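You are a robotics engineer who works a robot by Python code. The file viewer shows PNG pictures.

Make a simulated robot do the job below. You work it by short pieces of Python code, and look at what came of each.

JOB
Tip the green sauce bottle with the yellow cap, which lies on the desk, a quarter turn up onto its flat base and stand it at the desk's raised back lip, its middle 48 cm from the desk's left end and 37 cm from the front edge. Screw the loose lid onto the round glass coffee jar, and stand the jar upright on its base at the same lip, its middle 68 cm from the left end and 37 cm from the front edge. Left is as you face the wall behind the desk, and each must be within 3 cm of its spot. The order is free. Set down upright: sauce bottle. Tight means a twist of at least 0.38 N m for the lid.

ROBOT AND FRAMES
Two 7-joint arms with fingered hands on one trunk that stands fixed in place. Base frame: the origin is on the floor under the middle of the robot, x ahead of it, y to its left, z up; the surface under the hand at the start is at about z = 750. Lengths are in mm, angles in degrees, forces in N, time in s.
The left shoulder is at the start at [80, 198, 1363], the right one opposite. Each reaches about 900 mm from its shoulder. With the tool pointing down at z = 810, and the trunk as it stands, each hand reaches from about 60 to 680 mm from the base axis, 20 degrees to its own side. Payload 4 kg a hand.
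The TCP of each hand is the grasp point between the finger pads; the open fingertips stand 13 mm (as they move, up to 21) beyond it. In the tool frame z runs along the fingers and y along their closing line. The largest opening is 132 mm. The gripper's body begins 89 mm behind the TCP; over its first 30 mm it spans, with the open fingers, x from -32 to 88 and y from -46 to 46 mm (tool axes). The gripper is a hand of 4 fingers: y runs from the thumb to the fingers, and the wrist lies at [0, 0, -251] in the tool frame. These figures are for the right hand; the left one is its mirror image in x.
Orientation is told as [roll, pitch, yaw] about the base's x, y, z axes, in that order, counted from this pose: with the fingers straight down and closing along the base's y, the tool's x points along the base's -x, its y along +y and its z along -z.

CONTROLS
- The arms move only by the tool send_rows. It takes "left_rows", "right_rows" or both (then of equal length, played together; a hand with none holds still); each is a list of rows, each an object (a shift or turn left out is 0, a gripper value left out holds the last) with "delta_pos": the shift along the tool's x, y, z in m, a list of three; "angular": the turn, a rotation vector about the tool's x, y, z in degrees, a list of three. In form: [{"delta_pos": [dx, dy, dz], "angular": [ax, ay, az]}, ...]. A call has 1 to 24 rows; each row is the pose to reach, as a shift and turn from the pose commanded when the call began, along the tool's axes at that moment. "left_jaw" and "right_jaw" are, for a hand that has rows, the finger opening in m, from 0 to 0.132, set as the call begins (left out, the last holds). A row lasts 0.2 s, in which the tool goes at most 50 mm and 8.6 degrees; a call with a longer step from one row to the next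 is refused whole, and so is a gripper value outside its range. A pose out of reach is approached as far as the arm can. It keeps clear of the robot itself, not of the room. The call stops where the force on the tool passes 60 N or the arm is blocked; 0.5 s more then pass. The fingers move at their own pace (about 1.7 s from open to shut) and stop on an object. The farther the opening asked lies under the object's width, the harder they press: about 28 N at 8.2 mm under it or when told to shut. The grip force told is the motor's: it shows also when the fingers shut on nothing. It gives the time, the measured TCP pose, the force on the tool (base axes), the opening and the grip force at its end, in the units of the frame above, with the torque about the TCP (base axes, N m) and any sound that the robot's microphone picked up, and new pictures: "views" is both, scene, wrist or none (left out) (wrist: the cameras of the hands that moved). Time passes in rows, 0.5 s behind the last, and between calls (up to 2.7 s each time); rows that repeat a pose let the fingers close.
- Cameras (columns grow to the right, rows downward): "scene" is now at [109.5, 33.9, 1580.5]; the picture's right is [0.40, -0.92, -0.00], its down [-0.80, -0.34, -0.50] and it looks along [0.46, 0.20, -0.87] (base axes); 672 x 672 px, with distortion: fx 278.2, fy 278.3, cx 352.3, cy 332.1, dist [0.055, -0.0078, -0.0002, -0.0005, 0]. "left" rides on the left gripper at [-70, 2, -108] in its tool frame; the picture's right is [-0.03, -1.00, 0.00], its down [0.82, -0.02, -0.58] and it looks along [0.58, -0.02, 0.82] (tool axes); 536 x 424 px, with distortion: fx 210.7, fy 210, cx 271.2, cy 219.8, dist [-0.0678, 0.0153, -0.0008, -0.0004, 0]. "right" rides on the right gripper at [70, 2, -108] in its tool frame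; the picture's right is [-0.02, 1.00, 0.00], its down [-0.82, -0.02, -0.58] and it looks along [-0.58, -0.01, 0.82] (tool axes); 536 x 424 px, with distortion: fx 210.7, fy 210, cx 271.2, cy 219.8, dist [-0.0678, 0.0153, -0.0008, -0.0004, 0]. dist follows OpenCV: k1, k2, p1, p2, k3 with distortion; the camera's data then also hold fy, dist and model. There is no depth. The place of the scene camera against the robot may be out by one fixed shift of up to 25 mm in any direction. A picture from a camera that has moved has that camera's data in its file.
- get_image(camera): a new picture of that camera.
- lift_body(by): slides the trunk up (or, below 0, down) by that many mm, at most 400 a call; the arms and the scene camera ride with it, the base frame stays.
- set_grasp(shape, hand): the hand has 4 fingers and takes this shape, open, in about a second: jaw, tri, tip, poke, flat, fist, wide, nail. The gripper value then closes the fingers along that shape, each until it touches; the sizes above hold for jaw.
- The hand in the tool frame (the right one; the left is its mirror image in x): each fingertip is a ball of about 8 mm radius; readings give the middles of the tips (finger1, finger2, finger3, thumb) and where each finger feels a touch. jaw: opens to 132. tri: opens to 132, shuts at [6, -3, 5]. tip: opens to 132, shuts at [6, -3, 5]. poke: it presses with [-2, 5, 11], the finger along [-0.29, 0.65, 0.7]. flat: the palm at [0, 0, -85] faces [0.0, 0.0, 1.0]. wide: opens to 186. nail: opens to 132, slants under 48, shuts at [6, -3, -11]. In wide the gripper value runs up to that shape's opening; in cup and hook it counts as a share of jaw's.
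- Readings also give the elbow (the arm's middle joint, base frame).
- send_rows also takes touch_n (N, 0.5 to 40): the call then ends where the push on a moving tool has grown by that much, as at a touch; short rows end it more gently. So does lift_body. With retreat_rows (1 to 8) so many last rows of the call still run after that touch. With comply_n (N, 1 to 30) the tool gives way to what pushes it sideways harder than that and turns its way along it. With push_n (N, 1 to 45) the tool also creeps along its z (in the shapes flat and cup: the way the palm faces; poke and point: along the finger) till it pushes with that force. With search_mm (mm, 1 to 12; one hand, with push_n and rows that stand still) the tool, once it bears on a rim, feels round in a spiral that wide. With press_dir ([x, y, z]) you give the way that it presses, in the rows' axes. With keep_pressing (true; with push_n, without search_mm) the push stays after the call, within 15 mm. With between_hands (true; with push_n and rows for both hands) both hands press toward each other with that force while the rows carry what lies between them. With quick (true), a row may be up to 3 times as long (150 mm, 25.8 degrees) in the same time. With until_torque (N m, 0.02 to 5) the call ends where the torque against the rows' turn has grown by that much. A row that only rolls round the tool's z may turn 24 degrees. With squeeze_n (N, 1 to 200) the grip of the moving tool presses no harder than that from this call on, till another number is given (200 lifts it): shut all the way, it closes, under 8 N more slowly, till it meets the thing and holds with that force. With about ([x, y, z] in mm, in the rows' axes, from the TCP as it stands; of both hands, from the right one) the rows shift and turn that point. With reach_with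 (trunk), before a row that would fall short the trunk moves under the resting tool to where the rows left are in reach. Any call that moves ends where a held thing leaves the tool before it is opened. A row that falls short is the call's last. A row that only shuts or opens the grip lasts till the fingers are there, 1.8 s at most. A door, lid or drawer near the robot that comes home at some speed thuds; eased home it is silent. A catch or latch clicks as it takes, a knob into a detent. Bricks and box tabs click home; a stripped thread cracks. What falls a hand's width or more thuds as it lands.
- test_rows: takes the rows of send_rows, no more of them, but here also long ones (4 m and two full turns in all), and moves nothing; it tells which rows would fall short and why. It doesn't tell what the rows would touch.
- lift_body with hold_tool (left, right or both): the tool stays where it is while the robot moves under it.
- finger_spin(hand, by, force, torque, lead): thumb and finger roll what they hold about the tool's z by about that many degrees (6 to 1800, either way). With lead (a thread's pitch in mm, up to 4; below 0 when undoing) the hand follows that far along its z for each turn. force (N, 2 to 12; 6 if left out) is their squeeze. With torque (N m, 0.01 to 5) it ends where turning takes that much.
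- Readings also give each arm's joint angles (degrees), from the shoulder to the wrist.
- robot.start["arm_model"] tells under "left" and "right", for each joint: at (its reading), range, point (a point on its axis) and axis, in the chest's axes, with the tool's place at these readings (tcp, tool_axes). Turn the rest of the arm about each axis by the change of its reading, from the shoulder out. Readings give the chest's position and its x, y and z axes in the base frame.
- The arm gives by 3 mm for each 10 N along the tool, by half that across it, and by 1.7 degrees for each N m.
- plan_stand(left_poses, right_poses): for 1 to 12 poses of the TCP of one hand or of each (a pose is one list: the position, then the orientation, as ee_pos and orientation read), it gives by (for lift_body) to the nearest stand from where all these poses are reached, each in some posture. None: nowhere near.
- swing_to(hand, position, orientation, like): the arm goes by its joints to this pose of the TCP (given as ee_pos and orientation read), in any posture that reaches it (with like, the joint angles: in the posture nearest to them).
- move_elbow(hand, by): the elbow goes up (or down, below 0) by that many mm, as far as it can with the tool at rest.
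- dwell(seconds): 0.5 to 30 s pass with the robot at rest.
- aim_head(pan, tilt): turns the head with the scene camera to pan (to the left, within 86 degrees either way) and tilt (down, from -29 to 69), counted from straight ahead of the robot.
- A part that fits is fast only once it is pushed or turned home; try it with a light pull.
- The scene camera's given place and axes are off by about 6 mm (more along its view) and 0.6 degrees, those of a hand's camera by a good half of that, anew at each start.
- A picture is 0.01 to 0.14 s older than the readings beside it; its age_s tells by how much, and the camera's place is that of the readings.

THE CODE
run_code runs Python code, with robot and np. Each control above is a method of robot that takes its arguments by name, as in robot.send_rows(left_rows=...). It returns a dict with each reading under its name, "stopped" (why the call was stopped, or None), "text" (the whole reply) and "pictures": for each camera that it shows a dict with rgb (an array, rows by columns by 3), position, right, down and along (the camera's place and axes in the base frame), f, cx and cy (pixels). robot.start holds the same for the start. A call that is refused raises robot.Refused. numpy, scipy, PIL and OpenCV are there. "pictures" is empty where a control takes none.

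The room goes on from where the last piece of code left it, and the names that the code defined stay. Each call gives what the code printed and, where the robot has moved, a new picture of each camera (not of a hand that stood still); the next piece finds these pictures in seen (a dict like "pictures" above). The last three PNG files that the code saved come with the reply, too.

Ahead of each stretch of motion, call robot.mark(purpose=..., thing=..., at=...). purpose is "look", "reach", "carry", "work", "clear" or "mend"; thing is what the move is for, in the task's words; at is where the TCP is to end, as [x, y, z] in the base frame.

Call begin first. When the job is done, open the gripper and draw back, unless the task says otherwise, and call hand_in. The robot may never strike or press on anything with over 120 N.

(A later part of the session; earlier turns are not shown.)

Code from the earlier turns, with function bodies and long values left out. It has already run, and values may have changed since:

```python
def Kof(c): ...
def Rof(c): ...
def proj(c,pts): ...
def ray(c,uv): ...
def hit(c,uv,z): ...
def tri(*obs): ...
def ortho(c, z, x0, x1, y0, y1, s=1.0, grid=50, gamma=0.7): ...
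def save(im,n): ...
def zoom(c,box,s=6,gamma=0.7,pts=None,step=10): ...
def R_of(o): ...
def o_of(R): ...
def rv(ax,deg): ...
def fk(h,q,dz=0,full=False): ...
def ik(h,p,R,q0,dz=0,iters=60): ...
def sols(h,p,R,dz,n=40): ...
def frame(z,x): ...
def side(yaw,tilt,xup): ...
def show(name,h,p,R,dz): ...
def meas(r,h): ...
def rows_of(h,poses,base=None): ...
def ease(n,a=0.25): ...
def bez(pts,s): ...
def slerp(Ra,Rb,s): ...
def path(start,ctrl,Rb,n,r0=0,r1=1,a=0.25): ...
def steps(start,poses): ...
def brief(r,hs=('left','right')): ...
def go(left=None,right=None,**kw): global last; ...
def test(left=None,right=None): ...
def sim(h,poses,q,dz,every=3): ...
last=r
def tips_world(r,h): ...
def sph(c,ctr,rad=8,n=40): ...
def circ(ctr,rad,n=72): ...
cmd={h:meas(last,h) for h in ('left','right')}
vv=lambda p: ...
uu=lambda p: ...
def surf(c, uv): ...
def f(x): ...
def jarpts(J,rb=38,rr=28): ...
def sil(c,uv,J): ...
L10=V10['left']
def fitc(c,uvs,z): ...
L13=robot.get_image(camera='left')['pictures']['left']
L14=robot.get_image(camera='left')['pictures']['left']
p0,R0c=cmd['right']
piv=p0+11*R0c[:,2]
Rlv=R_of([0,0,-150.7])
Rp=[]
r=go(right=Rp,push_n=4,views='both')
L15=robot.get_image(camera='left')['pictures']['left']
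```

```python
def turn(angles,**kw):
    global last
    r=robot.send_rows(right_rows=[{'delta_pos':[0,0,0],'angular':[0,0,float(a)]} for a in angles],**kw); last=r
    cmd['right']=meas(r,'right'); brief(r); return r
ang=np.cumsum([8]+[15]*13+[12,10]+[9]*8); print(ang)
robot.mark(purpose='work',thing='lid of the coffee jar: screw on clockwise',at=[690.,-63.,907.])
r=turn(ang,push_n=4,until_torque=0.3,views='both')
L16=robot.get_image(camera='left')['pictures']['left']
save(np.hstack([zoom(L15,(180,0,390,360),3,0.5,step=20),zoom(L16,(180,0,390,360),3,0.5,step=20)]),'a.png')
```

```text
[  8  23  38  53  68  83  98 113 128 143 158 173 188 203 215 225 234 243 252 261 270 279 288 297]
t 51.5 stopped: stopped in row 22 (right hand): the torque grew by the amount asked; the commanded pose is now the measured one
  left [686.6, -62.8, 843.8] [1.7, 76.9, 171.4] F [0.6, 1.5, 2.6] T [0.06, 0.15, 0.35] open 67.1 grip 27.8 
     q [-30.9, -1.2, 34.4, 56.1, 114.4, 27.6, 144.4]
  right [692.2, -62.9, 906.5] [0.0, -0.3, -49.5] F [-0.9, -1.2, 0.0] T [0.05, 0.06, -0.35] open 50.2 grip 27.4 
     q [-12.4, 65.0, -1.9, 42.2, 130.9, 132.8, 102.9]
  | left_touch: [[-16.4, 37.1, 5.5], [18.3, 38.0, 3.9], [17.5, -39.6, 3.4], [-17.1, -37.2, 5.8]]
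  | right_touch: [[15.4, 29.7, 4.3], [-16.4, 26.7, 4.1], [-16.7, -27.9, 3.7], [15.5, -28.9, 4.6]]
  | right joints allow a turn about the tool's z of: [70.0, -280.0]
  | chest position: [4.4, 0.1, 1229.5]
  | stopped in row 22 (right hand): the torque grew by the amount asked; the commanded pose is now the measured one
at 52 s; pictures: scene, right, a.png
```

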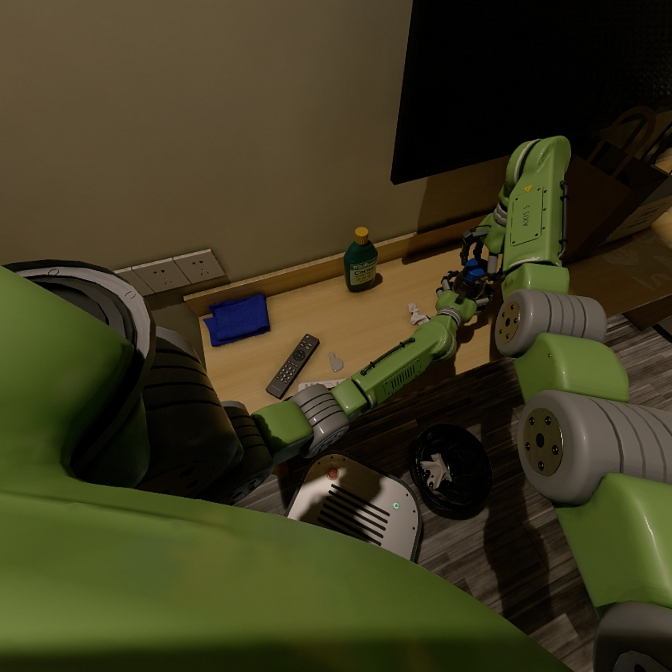

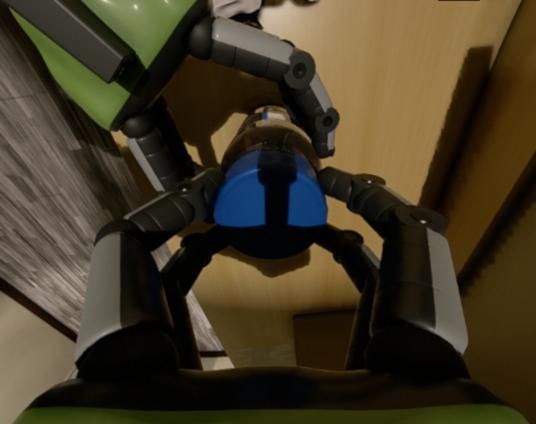

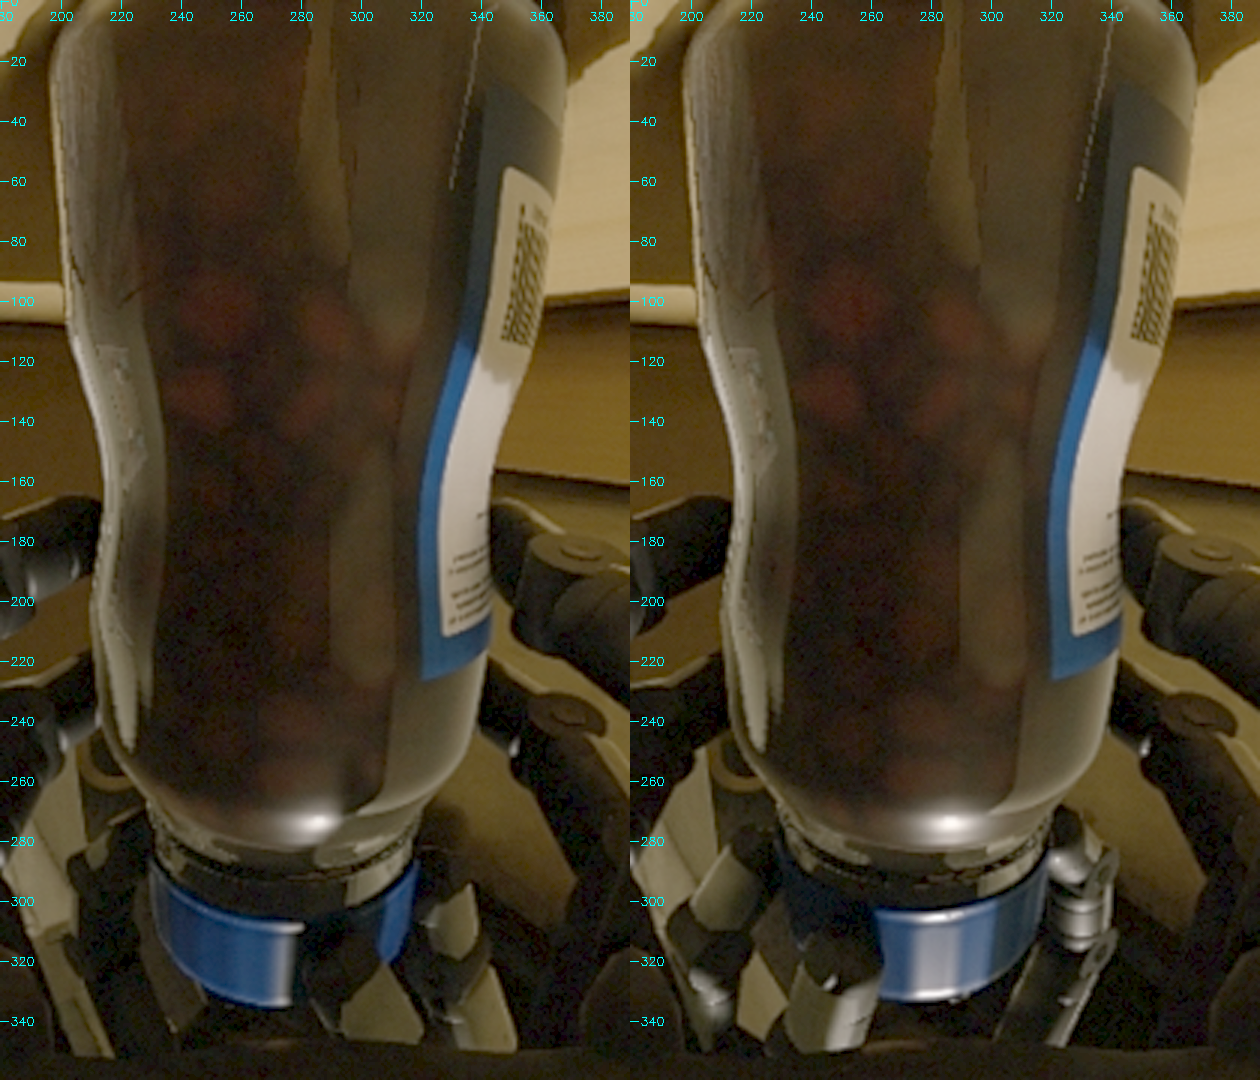

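```python
robot.mark(purpose='work',thing='lid of the coffee jar: tighten',at=[691.,-63.,906.])
r=turn(np.arange(1,17)*2.0,push_n=3,until_torque=0.22,views='wrist')
L17=robot.get_image(camera='left')['pictures']['left']
save(np.hstack([zoom(L16,(180,0,390,360),3,0.5,step=20),zoom(L17,(180,0,390,360),3,0.5,step=20)]),'a.png')
```

```text
t 52.8 stopped: stopped in row 4 (right hand): the torque grew by the amount asked; the commanded pose is now the measured one
  left [686.2, -63.1, 843.4] [1.2, 76.9, 170.2] F [0.4, 2.2, 2.3] T [0.05, 0.15, -0.12] open 67.1 grip 28.0 
     q [-30.5, -1.8, 35.5, 55.6, 116.4, 26.4, 142.8]
  right [690.6, -63.8, 907.3] [-0.2, -0.2, -52.4] F [0.2, -2.1, 0.5] T [0.01, 0.0, 0.12] open 50.2 grip 27.7 
     q [-12.3, 65.0, -2.0, 42.2, 130.9, 133.0, 105.7]
  | left_touch: [[-17.6, 37.3, 5.0], [17.7, 38.7, 4.7], [17.9, -39.9, 4.1], [-17.4, -37.1, 5.4]]
  | right_touch: [[17.1, 28.9, 4.7], [-16.8, 26.9, 3.9], [-15.9, -28.3, 4.3], [16.0, -29.3, 4.0]]
  | right joints allow a turn about the tool's z of: [60.0, -290.0]
  | chest position: [4.5, 0.0, 1229.5]
  | stopped in row 4 (right hand): the torque grew by the amount asked; the commanded pose is now the measured one
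at 53 s; pictures: scene, right, a.png
```

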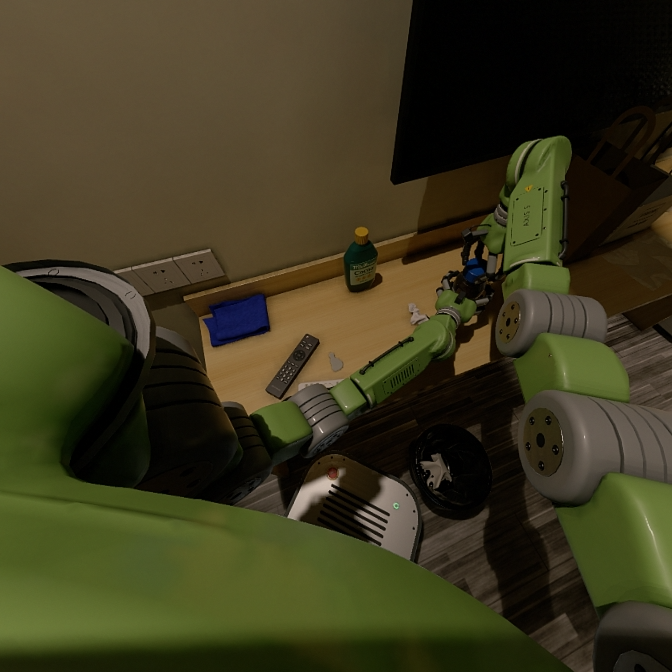

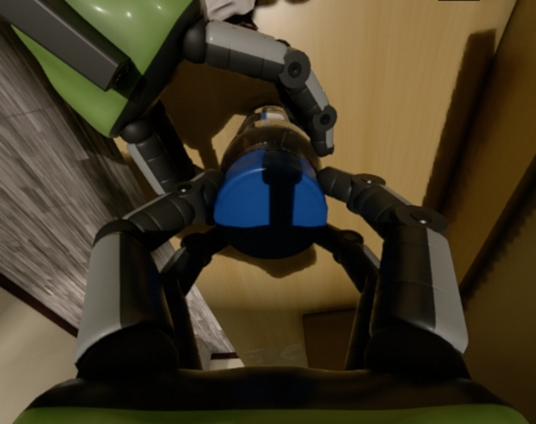

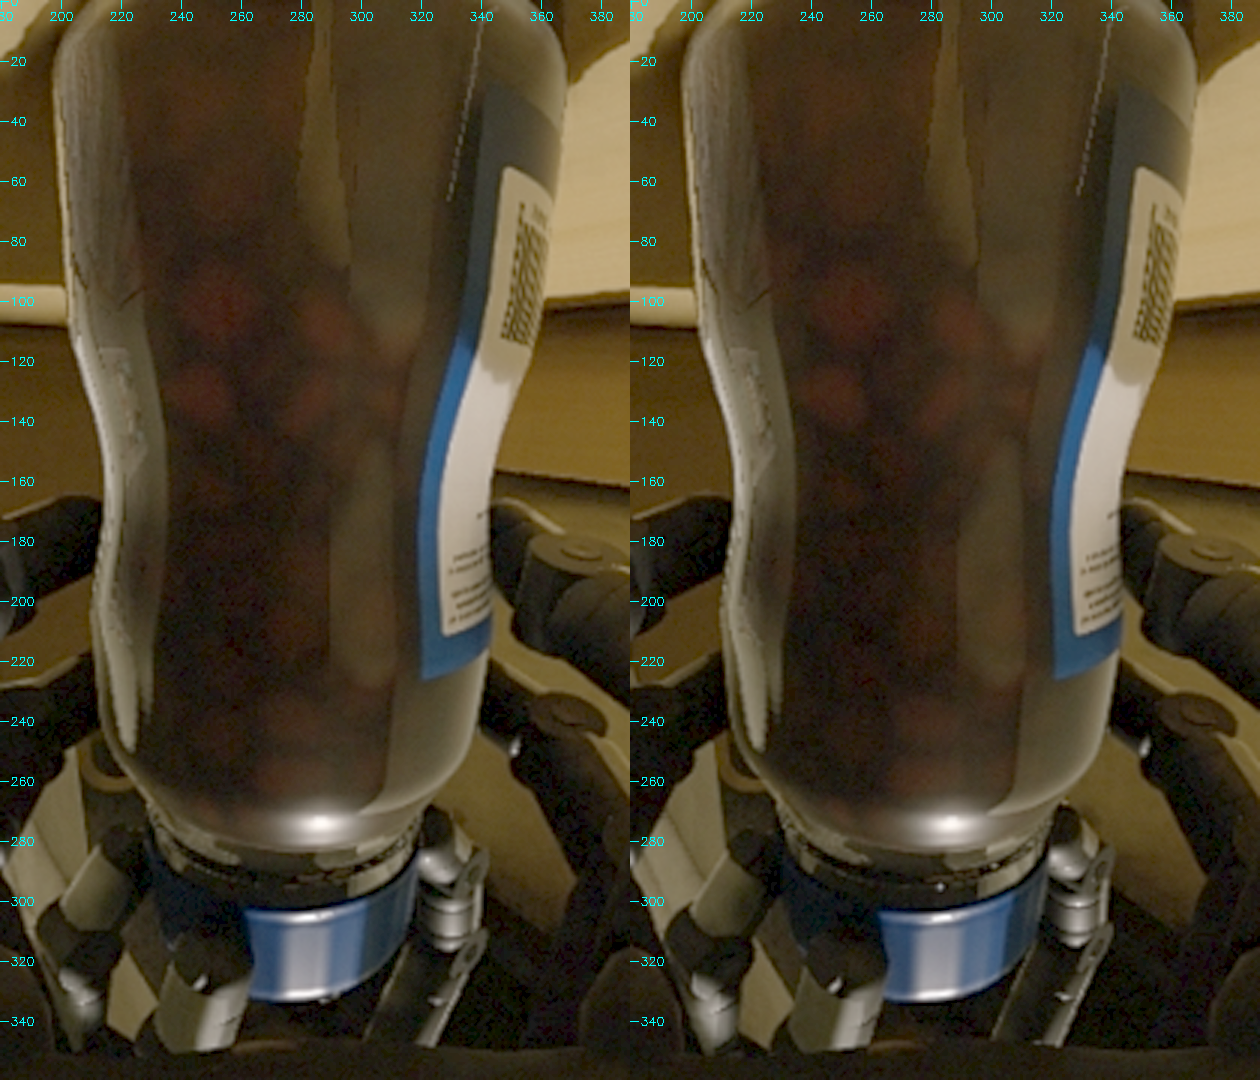

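```python
r=turn(np.arange(1,25)*1.25,push_n=3,until_torque=0.43,views='wrist')
L18=robot.get_image(camera='left')['pictures']['left']
save(np.hstack([zoom(L17,(180,0,390,360),3,0.5,step=20),zoom(L18,(180,0,390,360),3,0.5,step=20)]),'a.png')
```

```text
t 54.1 stopped: stopped in row 3 (right hand): the torque grew by the amount asked; the commanded pose is now the measured one
  left [686.1, -63.6, 843.3] [1.2, 76.8, 169.2] F [0.4, 4.6, 2.2] T [0.01, 0.15, -0.25] open 67.1 grip 28.0 
     q [-30.1, -2.4, 36.5, 55.0, 118.6, 25.1, 141.1]
  right [690.7, -64.3, 907.2] [-0.3, 0.0, -54.0] F [0.7, -2.1, 0.6] T [0.01, -0.02, 0.2] open 50.5 grip 28.3 
     q [-12.3, 65.6, -2.4, 41.6, 131.1, 132.6, 107.6]
  | left_touch: [[-17.7, 36.4, 4.4], [17.5, 38.0, 4.5], [17.4, -39.6, 3.7], [-17.1, -37.2, 5.0]]
  | right_touch: [[17.2, 28.3, 3.6], [-16.1, 26.5, 3.9], [-16.1, -28.0, 3.9], [16.1, -29.7, 3.4]]
  | right joints allow a turn about the tool's z of: [60.0, -290.0]
  | chest position: [4.3, 0.0, 1229.6]
  | stopped in row 3 (right hand): the torque grew by the amount asked; the commanded pose is now the measured one
at 54 s; pictures: scene, a.png
```

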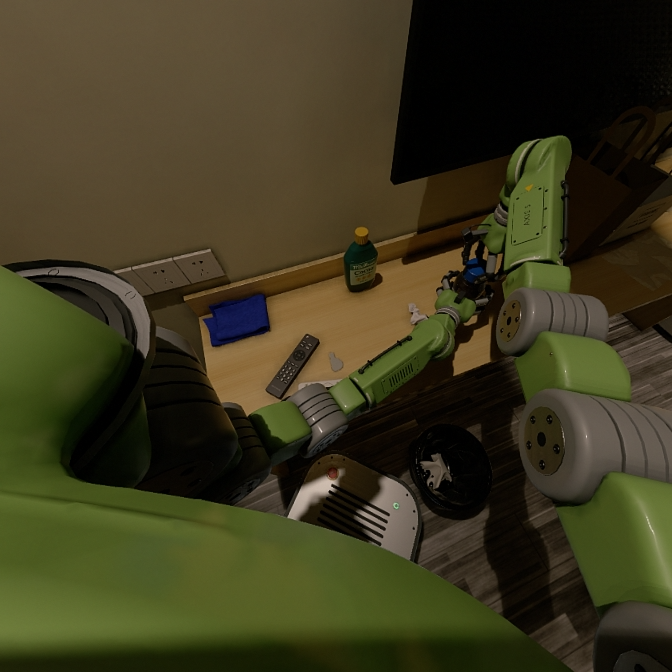

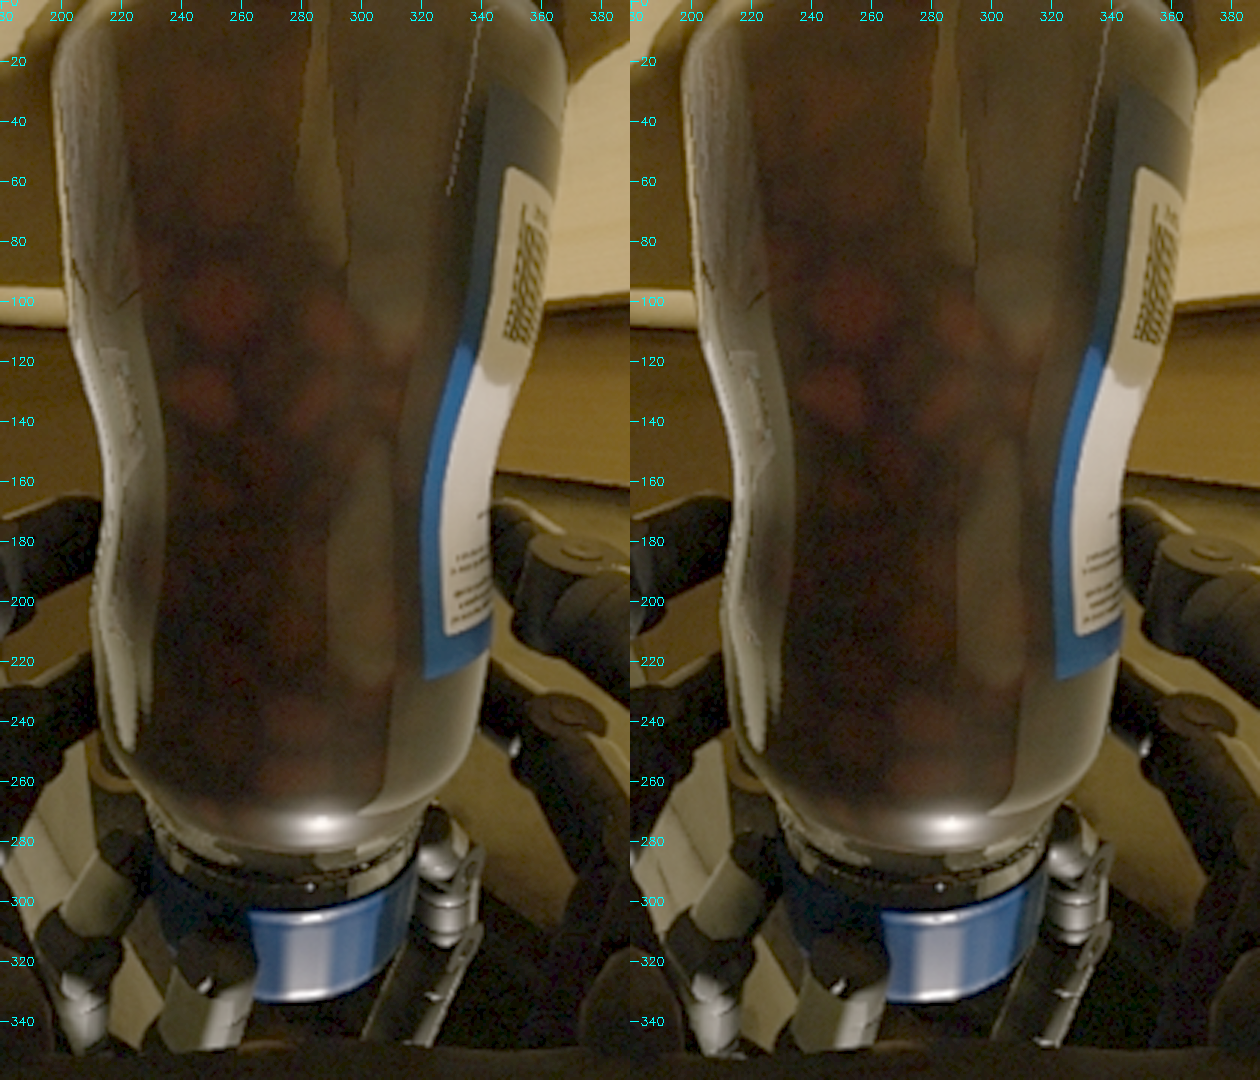

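```python
r=turn([0.8,1.6,1.6],views='wrist')
L19=robot.get_image(camera='left')['pictures']['left']
save(np.hstack([zoom(L18,(200,250,350,370),5,0.5,step=20),zoom(L19,(200,250,350,370),5,0.5,step=20)]),'a.png')
```

```text
t 55.2 stopped: None
  left [686.3, -64.0, 842.5] [1.0, 76.7, 168.9] F [0.9, 3.9, 1.2] T [0.01, 0.12, -0.42] open 67.1 grip 27.9 
     q [-29.9, -2.5, 36.7, 54.8, 119.1, 24.7, 140.8]
  right [691.6, -66.0, 906.7] [-0.4, 0.1, -55.1] F [-2.2, -3.9, 1.2] T [-0.01, 0.01, 0.43] open 50.4 grip 28.3 
     q [-12.2, 66.0, -2.7, 41.3, 131.4, 132.3, 108.9]
  | left_touch: [[-18.6, 36.7, 4.6], [17.7, 38.9, 3.9], [17.7, -40.6, 4.7], [-17.3, -37.2, 4.4]]
  | right_touch: [[16.8, 27.6, 4.3], [-16.4, 26.0, 3.3], [-15.4, -28.9, 4.1], [16.4, -30.2, 3.5]]
  | right joints allow a turn about the tool's z of: [60.0, -290.0]
  | chest position: [4.1, -0.2, 1229.6]
at 55 s; pictures: scene, a.png
```

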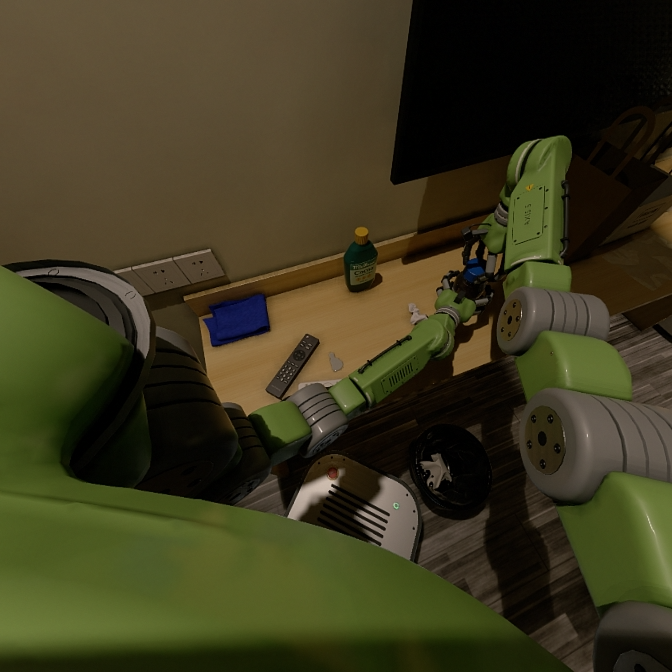

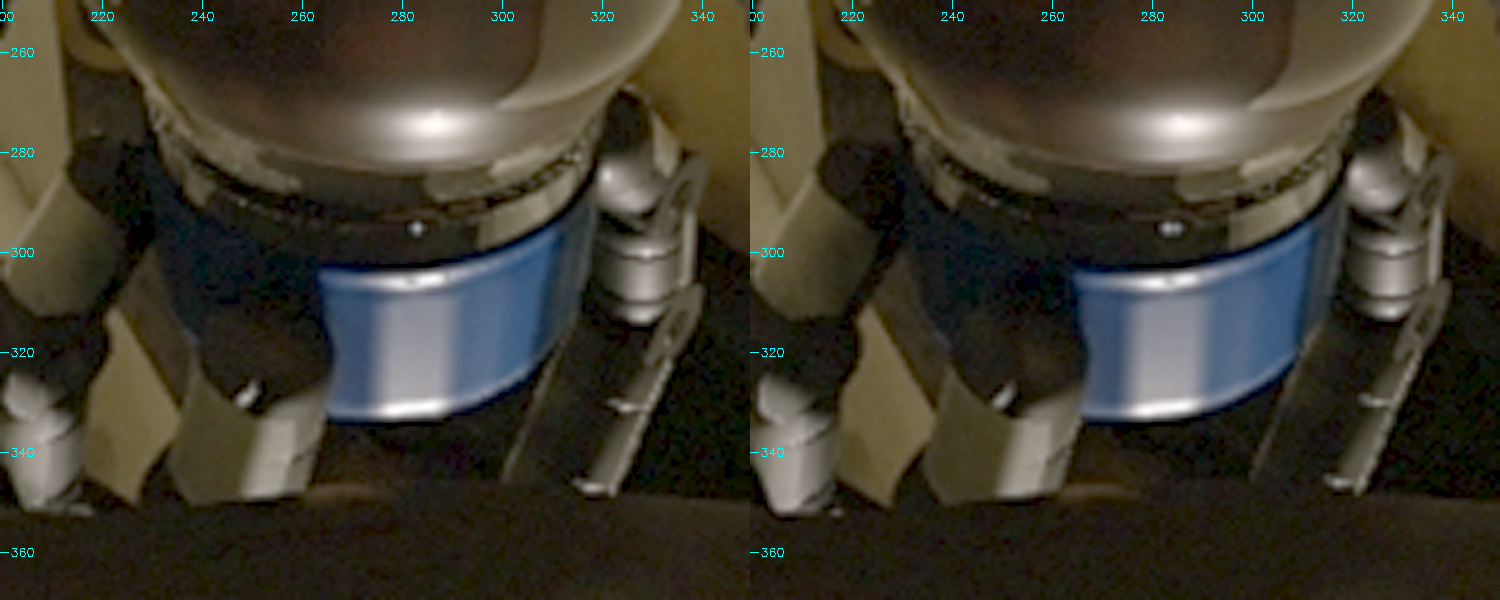

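```python
r=turn([1.3,1.3],views='none')
```

```text
t 56.1 stopped: None
  left [686.2, -64.1, 842.5] [0.9, 76.9, 168.6] F [0.3, 2.3, 3.3] T [0.05, 0.11, -0.52] open 67.1 grip 29.0 
     q [-29.9, -2.6, 36.8, 54.8, 119.4, 24.5, 140.6]
  right [691.4, -66.2, 906.6] [-0.3, 0.0, -56.2] F [-0.8, -3.0, 0.8] T [0.03, -0.04, 0.52] open 50.4 grip 28.1 
     q [-12.2, 65.8, -2.6, 41.5, 131.2, 132.6, 109.8]
  | left_touch: [[-17.7, 37.2, 4.4], [17.6, 38.1, 3.6], [18.1, -39.8, 3.8], [-17.1, -37.3, 4.4]]
  | right_touch: [[16.5, 28.8, 4.6], [-15.8, 27.3, 5.0], [-15.8, -28.2, 4.0], [15.8, -29.2, 3.8]]
  | right joints allow a turn about the tool's z of: [60.0, -290.0]
  | chest position: [4.2, -0.1, 1229.6]
at 56 s; pictures: scene
```

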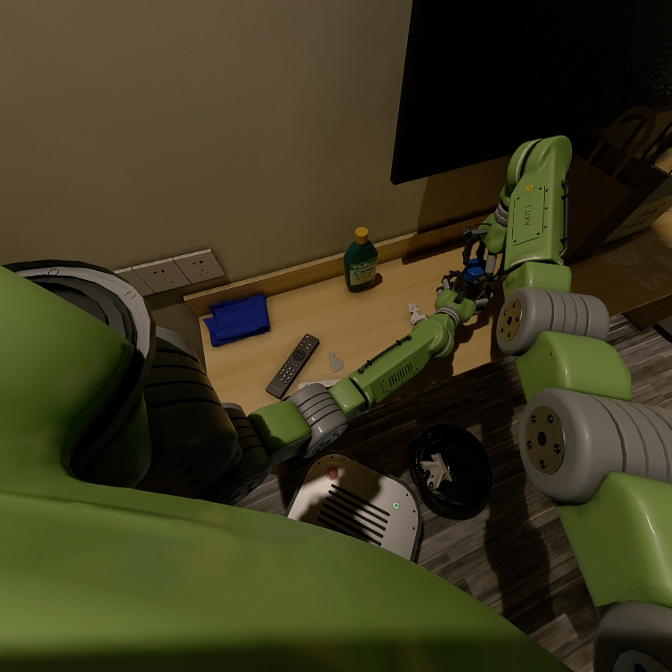

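```python
p0,R0c=cmd['right']; pe=np.array([615,-205,990.])
Rp=[(p0,R0c)]*3+path(cmd['right'],[p0+[0,0,60],p0+[0,-10,90],pe],R0c,11,a=0.3)
print(steps(cmd['right'],Rp)); print([p.round(0) for p,_ in Rp])
t=robot.test_rows(right_rows=rows_of('right',Rp))['text']; print(t)
if 'every row is in reach' in t:
    robot.mark(purpose='clear',thing='lid of the coffee jar',at=[float(x) for x in pe])
    r=go(right=Rp,right_jaw=0.080,views='both'); brief(r,['left'])
    L20=robot.get_image(camera='left')['pictures']['left']
    save(np.hstack([zoom(L10,(180,0,390,360),3,0.5,step=20),zoom(L20,(180,0,390,360),3,0.5,step=20)]),'a.png')
```

```text
(np.float64(34.2), np.float64(0.0))
[array([691., -66., 907.]), array([691., -66., 907.]), array([691., -66., 907.]), array([691., -66., 913.]), array([691., -67., 925.]), array([691., -69., 940.]), array([689., -73., 956.]), array([685., -82., 968.]), array([678., -95., 978.]), array([ 668., -113.,  985.]), array([ 654., -139.,  989.]), array([ 637., -168.,  991.]), array([ 623., -192.,  991.]), array([ 615., -205.,  990.])]
every row is in reach
right fingertips at the last pose, as now bent (base frame): [[630.0, -169.0, 986.0], [647.0, -201.0, 986.0], [596.0, -234.0, 986.0], [575.0, -205.0, 986.0]]
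t 61.1 stopped: None
  right [612.4, -201.1, 989.9] [-0.3, 0.1, -57.2] F [0.4, -0.7, 0.8] T [-0.01, 0.03, 0.0] open 80.5 grip 0.1 
     q [0.3, 26.4, 66.4, 23.5, 110.9, 158.3, 77.9]
  | left_touch: [[-17.6, 36.4, 4.1], [17.5, 38.3, 4.1], [17.8, -39.7, 3.4], [-17.5, -36.6, 4.8]]
  | right joints allow a turn about the tool's z of: [100.0, -260.0]
  | chest position: [3.1, -0.2, 1247.0]
t 61.1 stopped: None
  left [686.5, -64.0, 842.6] [0.5, 76.8, 169.2] F [-0.4, 0.6, 1.4] T [0.06, 0.16, -0.01] open 67.0 grip 27.6 
     q [-30.2, 3.1, 24.3, 61.1, 116.7, 25.2, 143.1]
  | left_touch: [[-17.6, 36.4, 4.1], [17.5, 38.3, 4.1], [17.8, -39.7, 3.4], [-17.5, -36.6, 4.8]]
  | right joints allow a turn about the tool's z of: [100.0, -260.0]
  | chest position: [3.1, -0.2, 1247.0]
at 61 s; pictures: scene, right, a.png
```

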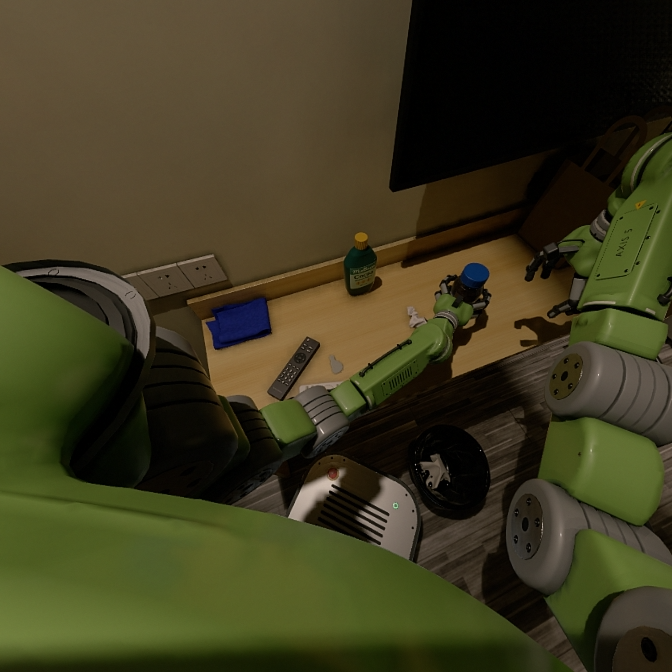

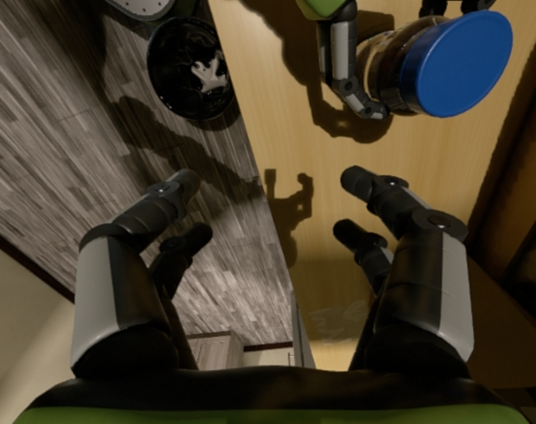

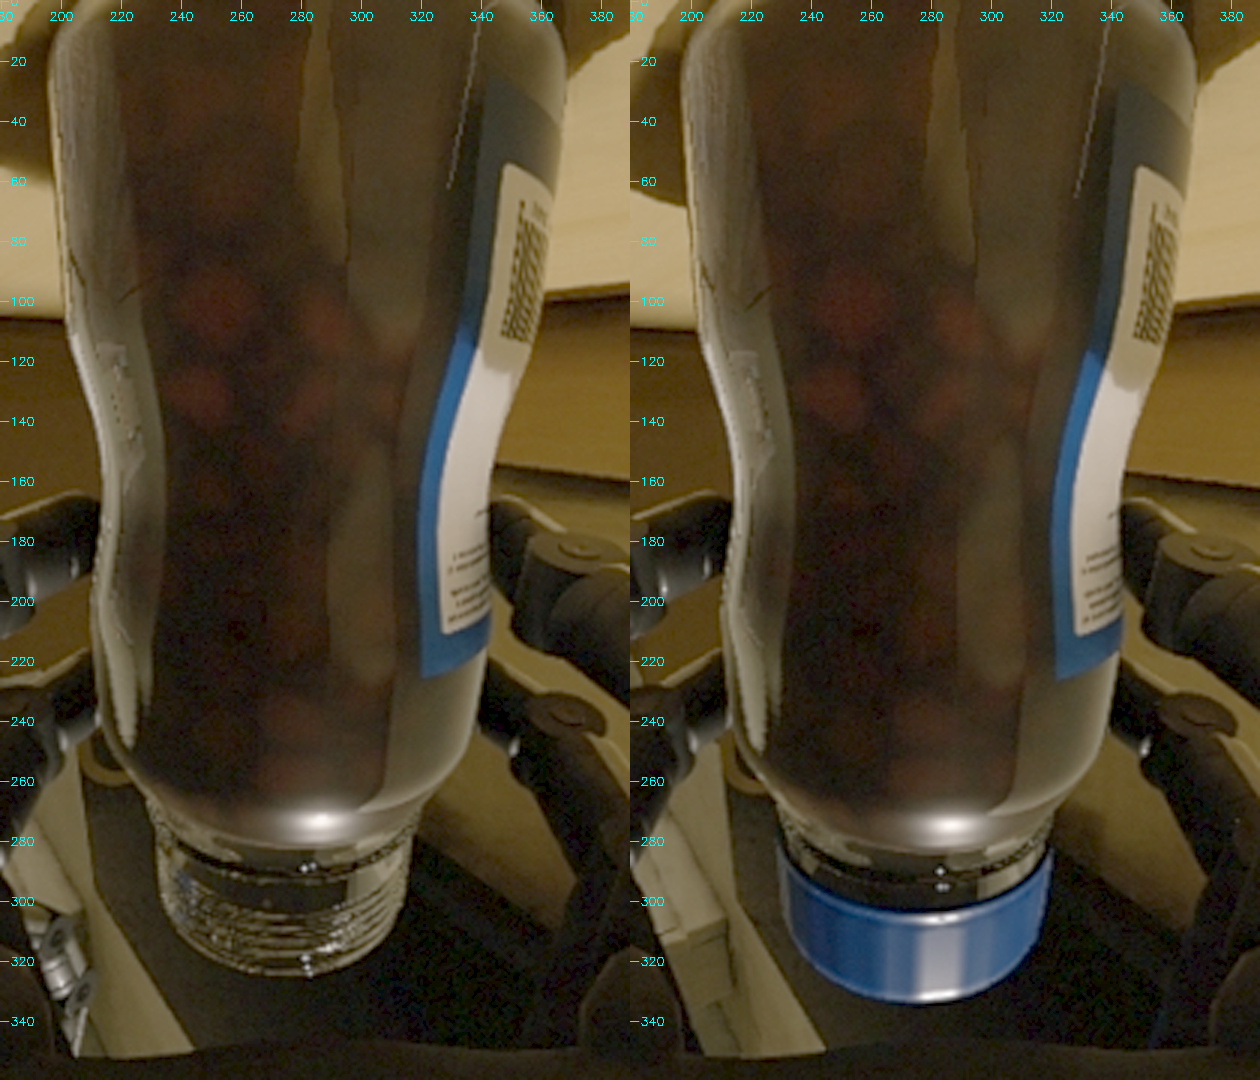

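```python
cmd['left']=meas(last,'left'); p0,R0c=cmd['left']
test([cmd['left']]); print(np.round(tips_world(last,'left'),1))
jc=np.mean([p0+R0c@np.array(t) for t in last['left_touch']],0); off=(jc-p0)*[1,1,0]; print(jc)
Rz=rv([0,0,1],30); Rjp=Rz@R0c
pt=np.array([779.5,94.8,p0[2]+10])-Rz@off
Lp=path(cmd['left'],[p0+[0,0,45],p0+[20,35,50],pt+[-20,-35,35],pt+[0,0,22],pt],Rjp,15,0.1,0.9,a=0.25)
print(steps(cmd['left'],Lp))
hp2=np.array([[sx*18,sy*y,z] for sx in(-1,1) for sy in(-1,1) for y,z in ((58,5),(70,-20),(70,-45),(45,-85),(40,-130),(40,-200),(50,-250))],float)
for p,R in Lp:
    w=hp2@R.T+p; du=np.maximum(np.abs(uu(w)-480)-47,0); dv=np.maximum(np.abs(vv(w)-370)-30,0)
    print(p.round(0),'bottle',(np.hypot(du,dv).min()-8).round(0),'lip',(438-vv(w).max()-8).round(0),'cam',(p+R@[-88,0,-110]).round(0))
test(Lp); q=sim('left',Lp,last['left_joint angles'],-116)
```

```text
every row is in reach
left fingertips at the last pose, as now bent (base frame): [[680.0, -105.0, 825.0], [687.0, -107.0, 860.0], [704.0, -23.0, 860.0], [696.0, -24.0, 824.0]]
[[ 679.4 -104.7  825. ]
 [ 687.3 -106.9  859. ]
 [ 704.1  -23.2  859.3]
 [ 695.   -24.2  822.8]]
[690.5  -64.39 841.71]
(np.float64(23.4), np.float64(3.1))
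[687. -64. 848.] bottle 160.0 lip 185.0 cam [562. -39. 787.]
[687. -62. 856.] bottle 158.0 lip 183.0 cam [563. -38. 796.]
[690. -57. 866.] bottle 154.0 lip 178.0 cam [565. -35. 806.]
[696. -47. 875.] bottle 146.0 lip 168.0 cam [570. -32. 815.]
[704. -33. 881.] bottle 134.0 lip 154.0 cam [577. -24. 820.]
[714. -15. 884.] bottle 119.0 lip 136.0 cam [587. -13. 823.]
[725.   5. 885.] bottle 104.0 lip 116.0 cam [598.  -0. 824.]
[737.  25. 884.] bottle 89.0 lip 95.0 cam [610.  13. 823.]
[748.  45. 881.] bottle 77.0 lip 76.0 cam [622.  26. 821.]
[758.  62. 877.] bottle 69.0 lip 59.0 cam [634.  37. 817.]
[766.  76. 872.] bottle 64.0 lip 45.0 cam [643.  45. 812.]
[772.  87. 866.] bottle 61.0 lip 36.0 cam [651.  48. 805.]
[775.  92. 860.] bottle 60.0 lip 32.0 cam [654.  51. 799.]
[776.  93. 855.] bottle 60.0 lip 30.0 cam [655.  52. 795.]
[776.  93. 853.] bottle 60.0 lip 30.0 cam [655.  52. 792.]
every row is in reach
left fingertips at the last pose, as now bent (base frame): [[791.0, 54.0, 835.0], [799.0, 56.0, 870.0], [771.0, 137.0, 870.0], [764.0, 131.0, 834.0]]
0 [687. -64. 848.] [-30.   3.  25.  61. 117.  26. 142.] 0.0 0.0
3 [696. -47. 875.] [-30.   2.  29.  62. 118.  32. 138.] 0.0 0.0
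6 [725.   5. 885.] [-27.   7.  27.  60. 111.  39. 142.] 0.0 0.0
9 [758.  62. 877.] [-23.  15.  21.  55. 102.  42. 150.] 0.0 0.0
12 [775.  92. 860.] [-22.  24.  14.  48.  92.  47. 160.] 0.0 0.0
14 [776.  93. 853.] [-22.  25.  12.  47.  90.  47. 163.] 0.0 0.0
at 61 s; pictures: scene
```

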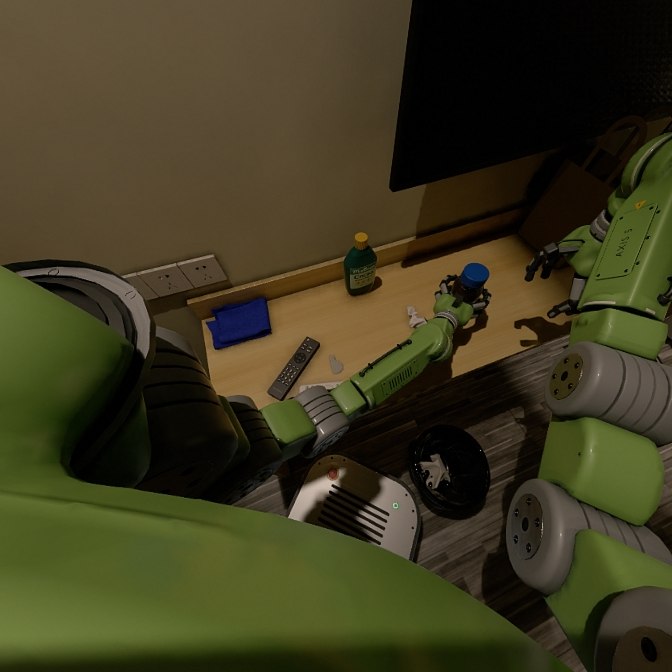

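```python
Rz=rv([0,0,1],24); Rjp=Rz@R0c
pt=np.array([779.5,94.8,p0[2]+9])-Rz@off
Lp=path(cmd['left'],[p0+[0,0,45],p0+[20,35,50],pt+[-20,-35,35],pt+[0,0,22],pt],Rjp,15,0.1,0.9,a=0.25)
t=robot.test_rows(left_rows=rows_of('left',Lp))['text']; print(t)
if 'every row is in reach' in t:
    robot.mark(purpose='carry',thing='round glass coffee jar',at=[float(x) for x in pt])
    r=go(Lp,views='both'); V21=r['pictures']
    save(np.hstack([zoom(L20,(180,0,390,360),3,0.5,step=20),zoom(V21['left'],(180,0,390,360),3,0.5,step=20)]),'a.png')
```

```text
every row is in reach
left fingertips at the last pose, as now bent (base frame): [[786.0, 53.0, 834.0], [794.0, 54.0, 869.0], [776.0, 138.0, 869.0], [768.0, 133.0, 833.0]]
t 65.2 stopped: None
  left [777.3, 92.3, 851.6] [0.5, 77.1, -167.0] F [0.3, 0.5, -5.4] T [-0.01, 0.04, 0.01] open 66.9 grip 28.3 
     q [-19.2, 19.5, 14.3, 52.0, 97.5, 37.6, 158.2]
  | left_touch: [[-18.0, 36.4, 5.2], [18.1, 38.7, 3.4], [18.3, -39.6, 3.4], [-17.8, -36.9, 6.0]]
  | left joints allow a turn about the tool's z of: [360.0, -10.0]
  | chest position: [4.2, -0.8, 1246.6]
at 65 s; pictures: scene, left, a.png
```

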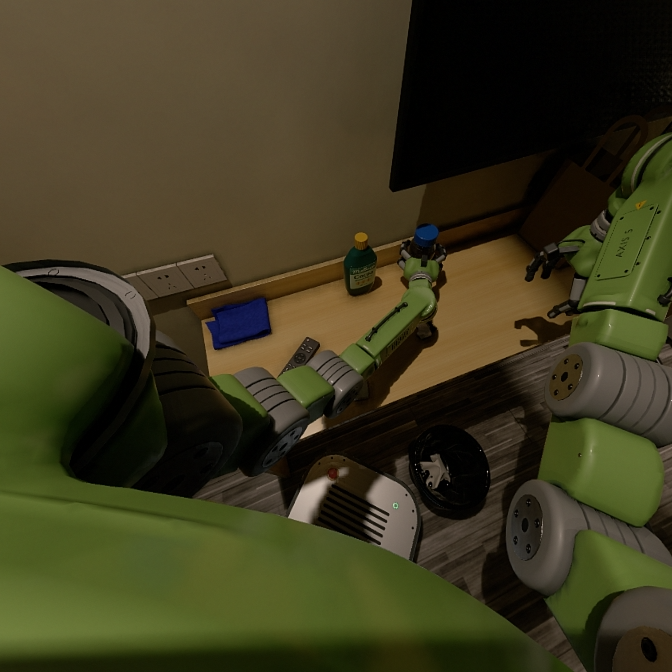

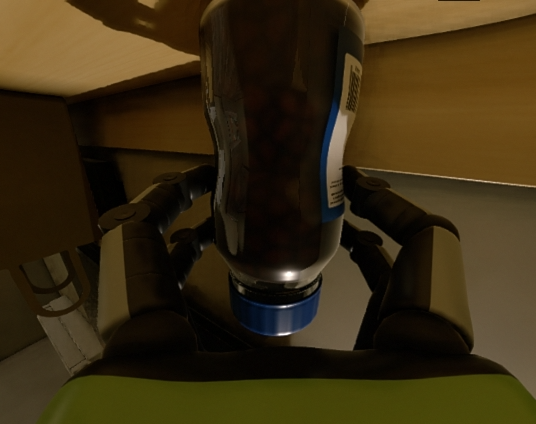

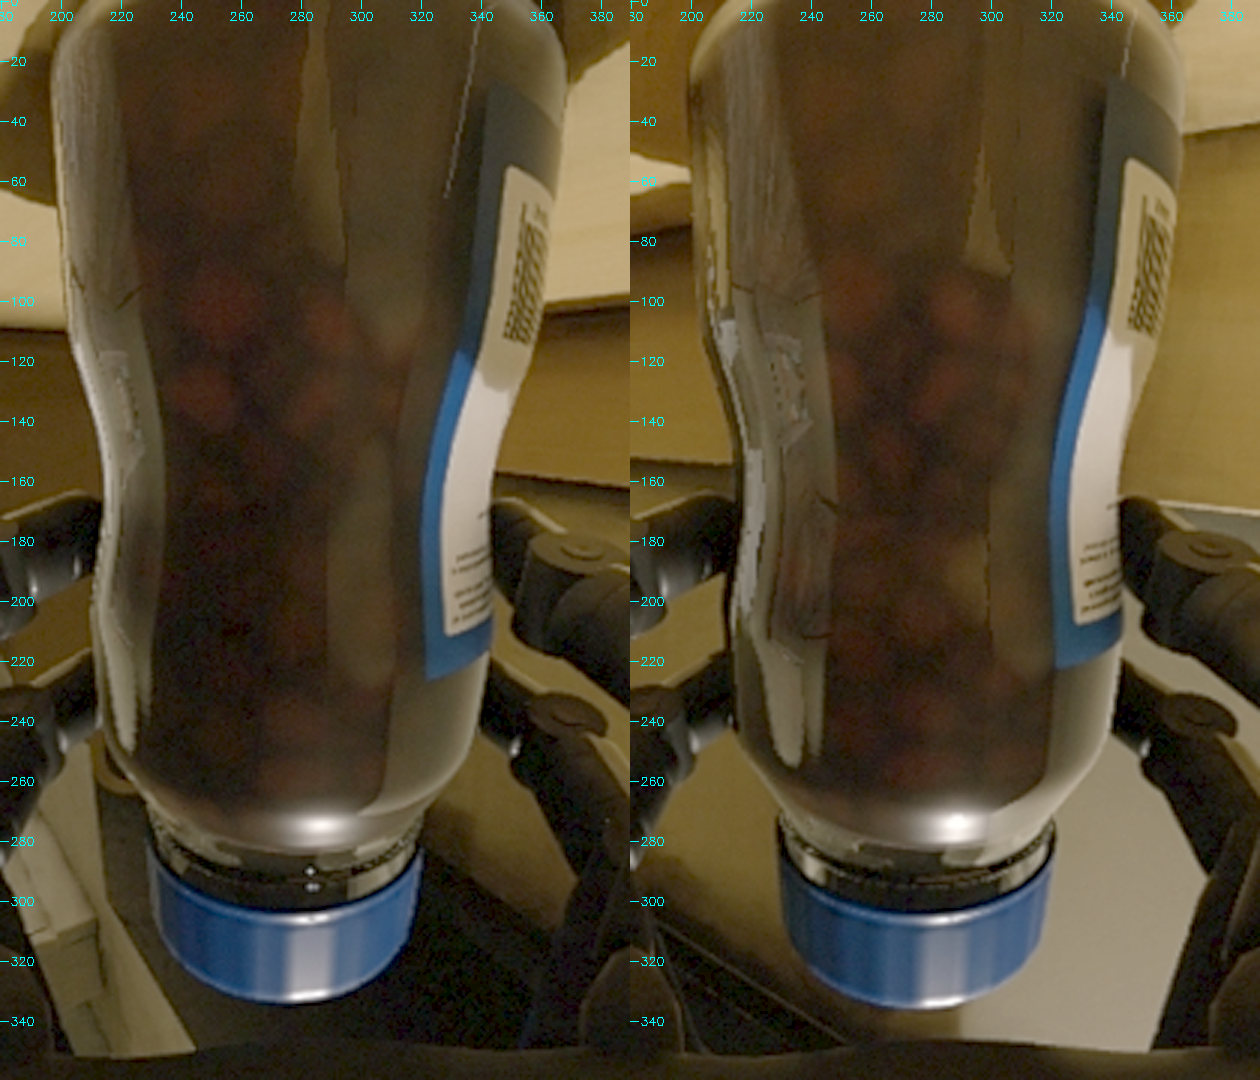

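```python
p0,R0c=cmd['left']; hd=R0c[:,2]*[1,1,0]; hd/=np.linalg.norm(hd)
Rn=rv(np.cross([0,0,1],hd),2.2)@R0c
Lp=[(p0+[0,0,-2.5],slerp(R0c,Rn,0.6)),(p0+[0,0,-5],Rn)]+[(p0+[0,0,-5-1.5*i],Rn) for i in range(1,8)]
robot.mark(purpose='carry',thing='round glass coffee jar',at=[776.,93.,843.])
r=go(Lp,touch_n=4.5,views='both'); V22=r['pictures']
```

```text
t 67.2 stopped: stopped in row 7 (left hand): the force on the tool changed by as much as was asked; the commanded pose now lies on the row's line, as far along as the tool got
  left [775.9, 92.4, 844.3] [1.4, 74.8, -166.2] F [0.3, -0.3, -1.7] T [0.05, 0.04, -0.01] open 66.9 grip 27.7 
     q [-19.0, 19.5, 15.3, 50.8, 101.4, 37.9, 155.0]
  | left_touch: [[-17.6, 37.3, 5.0], [18.6, 38.4, 4.1], [17.3, -40.8, 3.2], [-18.1, -37.7, 7.0]]
  | left joints allow a turn about the tool's z of: [360.0, -20.0]
  | chest position: [3.7, -0.9, 1246.6]
  | stopped in row 7 (left hand): the force on the tool changed by as much as was asked; the commanded pose now lies on the row's line, as far along as the tool got
at 67 s; pictures: scene, left
```

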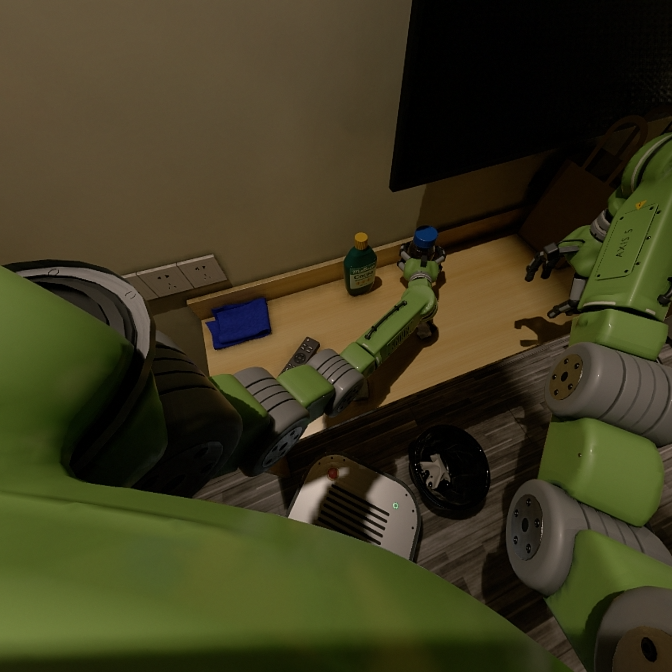

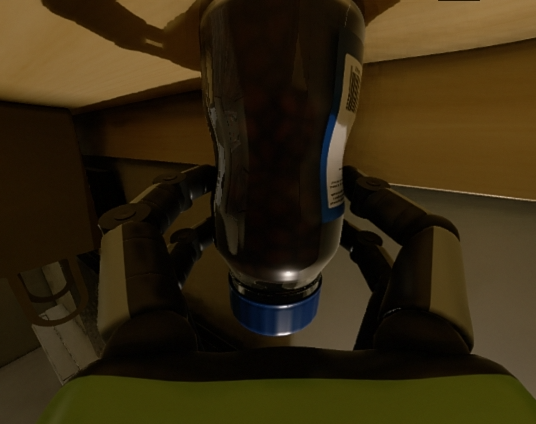

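```python
p0,R0c=cmd['left']; pe=p0-170*R0c[:,2]+[0,-15,40]
Lp=[(p0,R0c)]*4+path(cmd['left'],[p0-70*R0c[:,2]+[0,0,8],pe],R0c,11,a=0.35)
print(steps(cmd['left'],Lp))
hp2=np.array([[sx*18,sy*y,z] for sx in(-1,1) for sy in(-1,1) for y,z in ((60,5),(72,-20),(70,-45),(45,-85))],float)
ok=True
for p,R in Lp[3:]:
    w=hp2@R.T+p; du=np.maximum(np.abs(uu(w)-480)-47,0); dv=np.maximum(np.abs(vv(w)-370)-30,0)
    cb=np.hypot(du,dv).min()-10; cj=np.linalg.norm(w[:,:2]-[780,93.5],axis=1).min()-48; ok&=(cb>20 and cj>6)
    print(p.round(0),'bottle',cb.round(0),'jar',cj.round(0),'cam',(p+R@[-88,0,-110]).round(0))
t=robot.test_rows(left_rows=rows_of('left',Lp))['text']; print(t)
if ok and 'every row is in reach' in t:
    robot.mark(purpose='clear',thing='round glass coffee jar',at=[float(x) for x in pe])
    r=go(Lp,left_jaw=0.104,views='both'); V23=r['pictures']
```

```text
(np.float64(25.3), np.float64(0.0))
[776.  92. 844.] bottle 57.0 jar 12.0 cam [650.  64. 788.]
[771.  91. 846.] bottle 55.0 jar 12.0 cam [645.  63. 790.]
[762.  89. 850.] bottle 50.0 jar 12.0 cam [636.  61. 794.]
[749.  86. 856.] bottle 43.0 jar 16.0 cam [623.  58. 800.]
[731.  81. 864.] bottle 37.0 jar 23.0 cam [605.  53. 808.]
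[712.  76. 874.] bottle 37.0 jar 35.0 cam [586.  47. 818.]
[693.  69. 884.] bottle 37.0 jar 50.0 cam [567.  41. 828.]
[673.  63. 895.] bottle 42.0 jar 67.0 cam [546.  35. 839.]
[652.  55. 907.] bottle 55.0 jar 86.0 cam [525.  27. 851.]
[634.  49. 918.] bottle 64.0 jar 102.0 cam [508.  21. 862.]
[622.  45. 925.] bottle 73.0 jar 114.0 cam [496.  16. 869.]
[616.  42. 929.] bottle 77.0 jar 120.0 cam [490.  14. 873.]
every row is in reach
left fingertips at the last pose, as now bent (base frame): [[625.0, 2.0, 911.0], [635.0, 4.0, 945.0], [616.0, 87.0, 945.0], [607.0, 82.0, 909.0]]
t 72.5 stopped: None
  left [617.4, 42.0, 928.2] [1.1, 74.7, -166.3] F [0.3, 0.2, -0.4] T [-0.02, 0.0, 0.0] open 102.7 grip 0.2 
     q [-34.8, -13.6, 36.8, 83.3, 103.6, 66.1, 130.1]
  | left joints allow a turn about the tool's z of: [330.0, -40.0]
  | chest position: [3.3, -0.2, 1247.7]
at 73 s; pictures: scene, left
```

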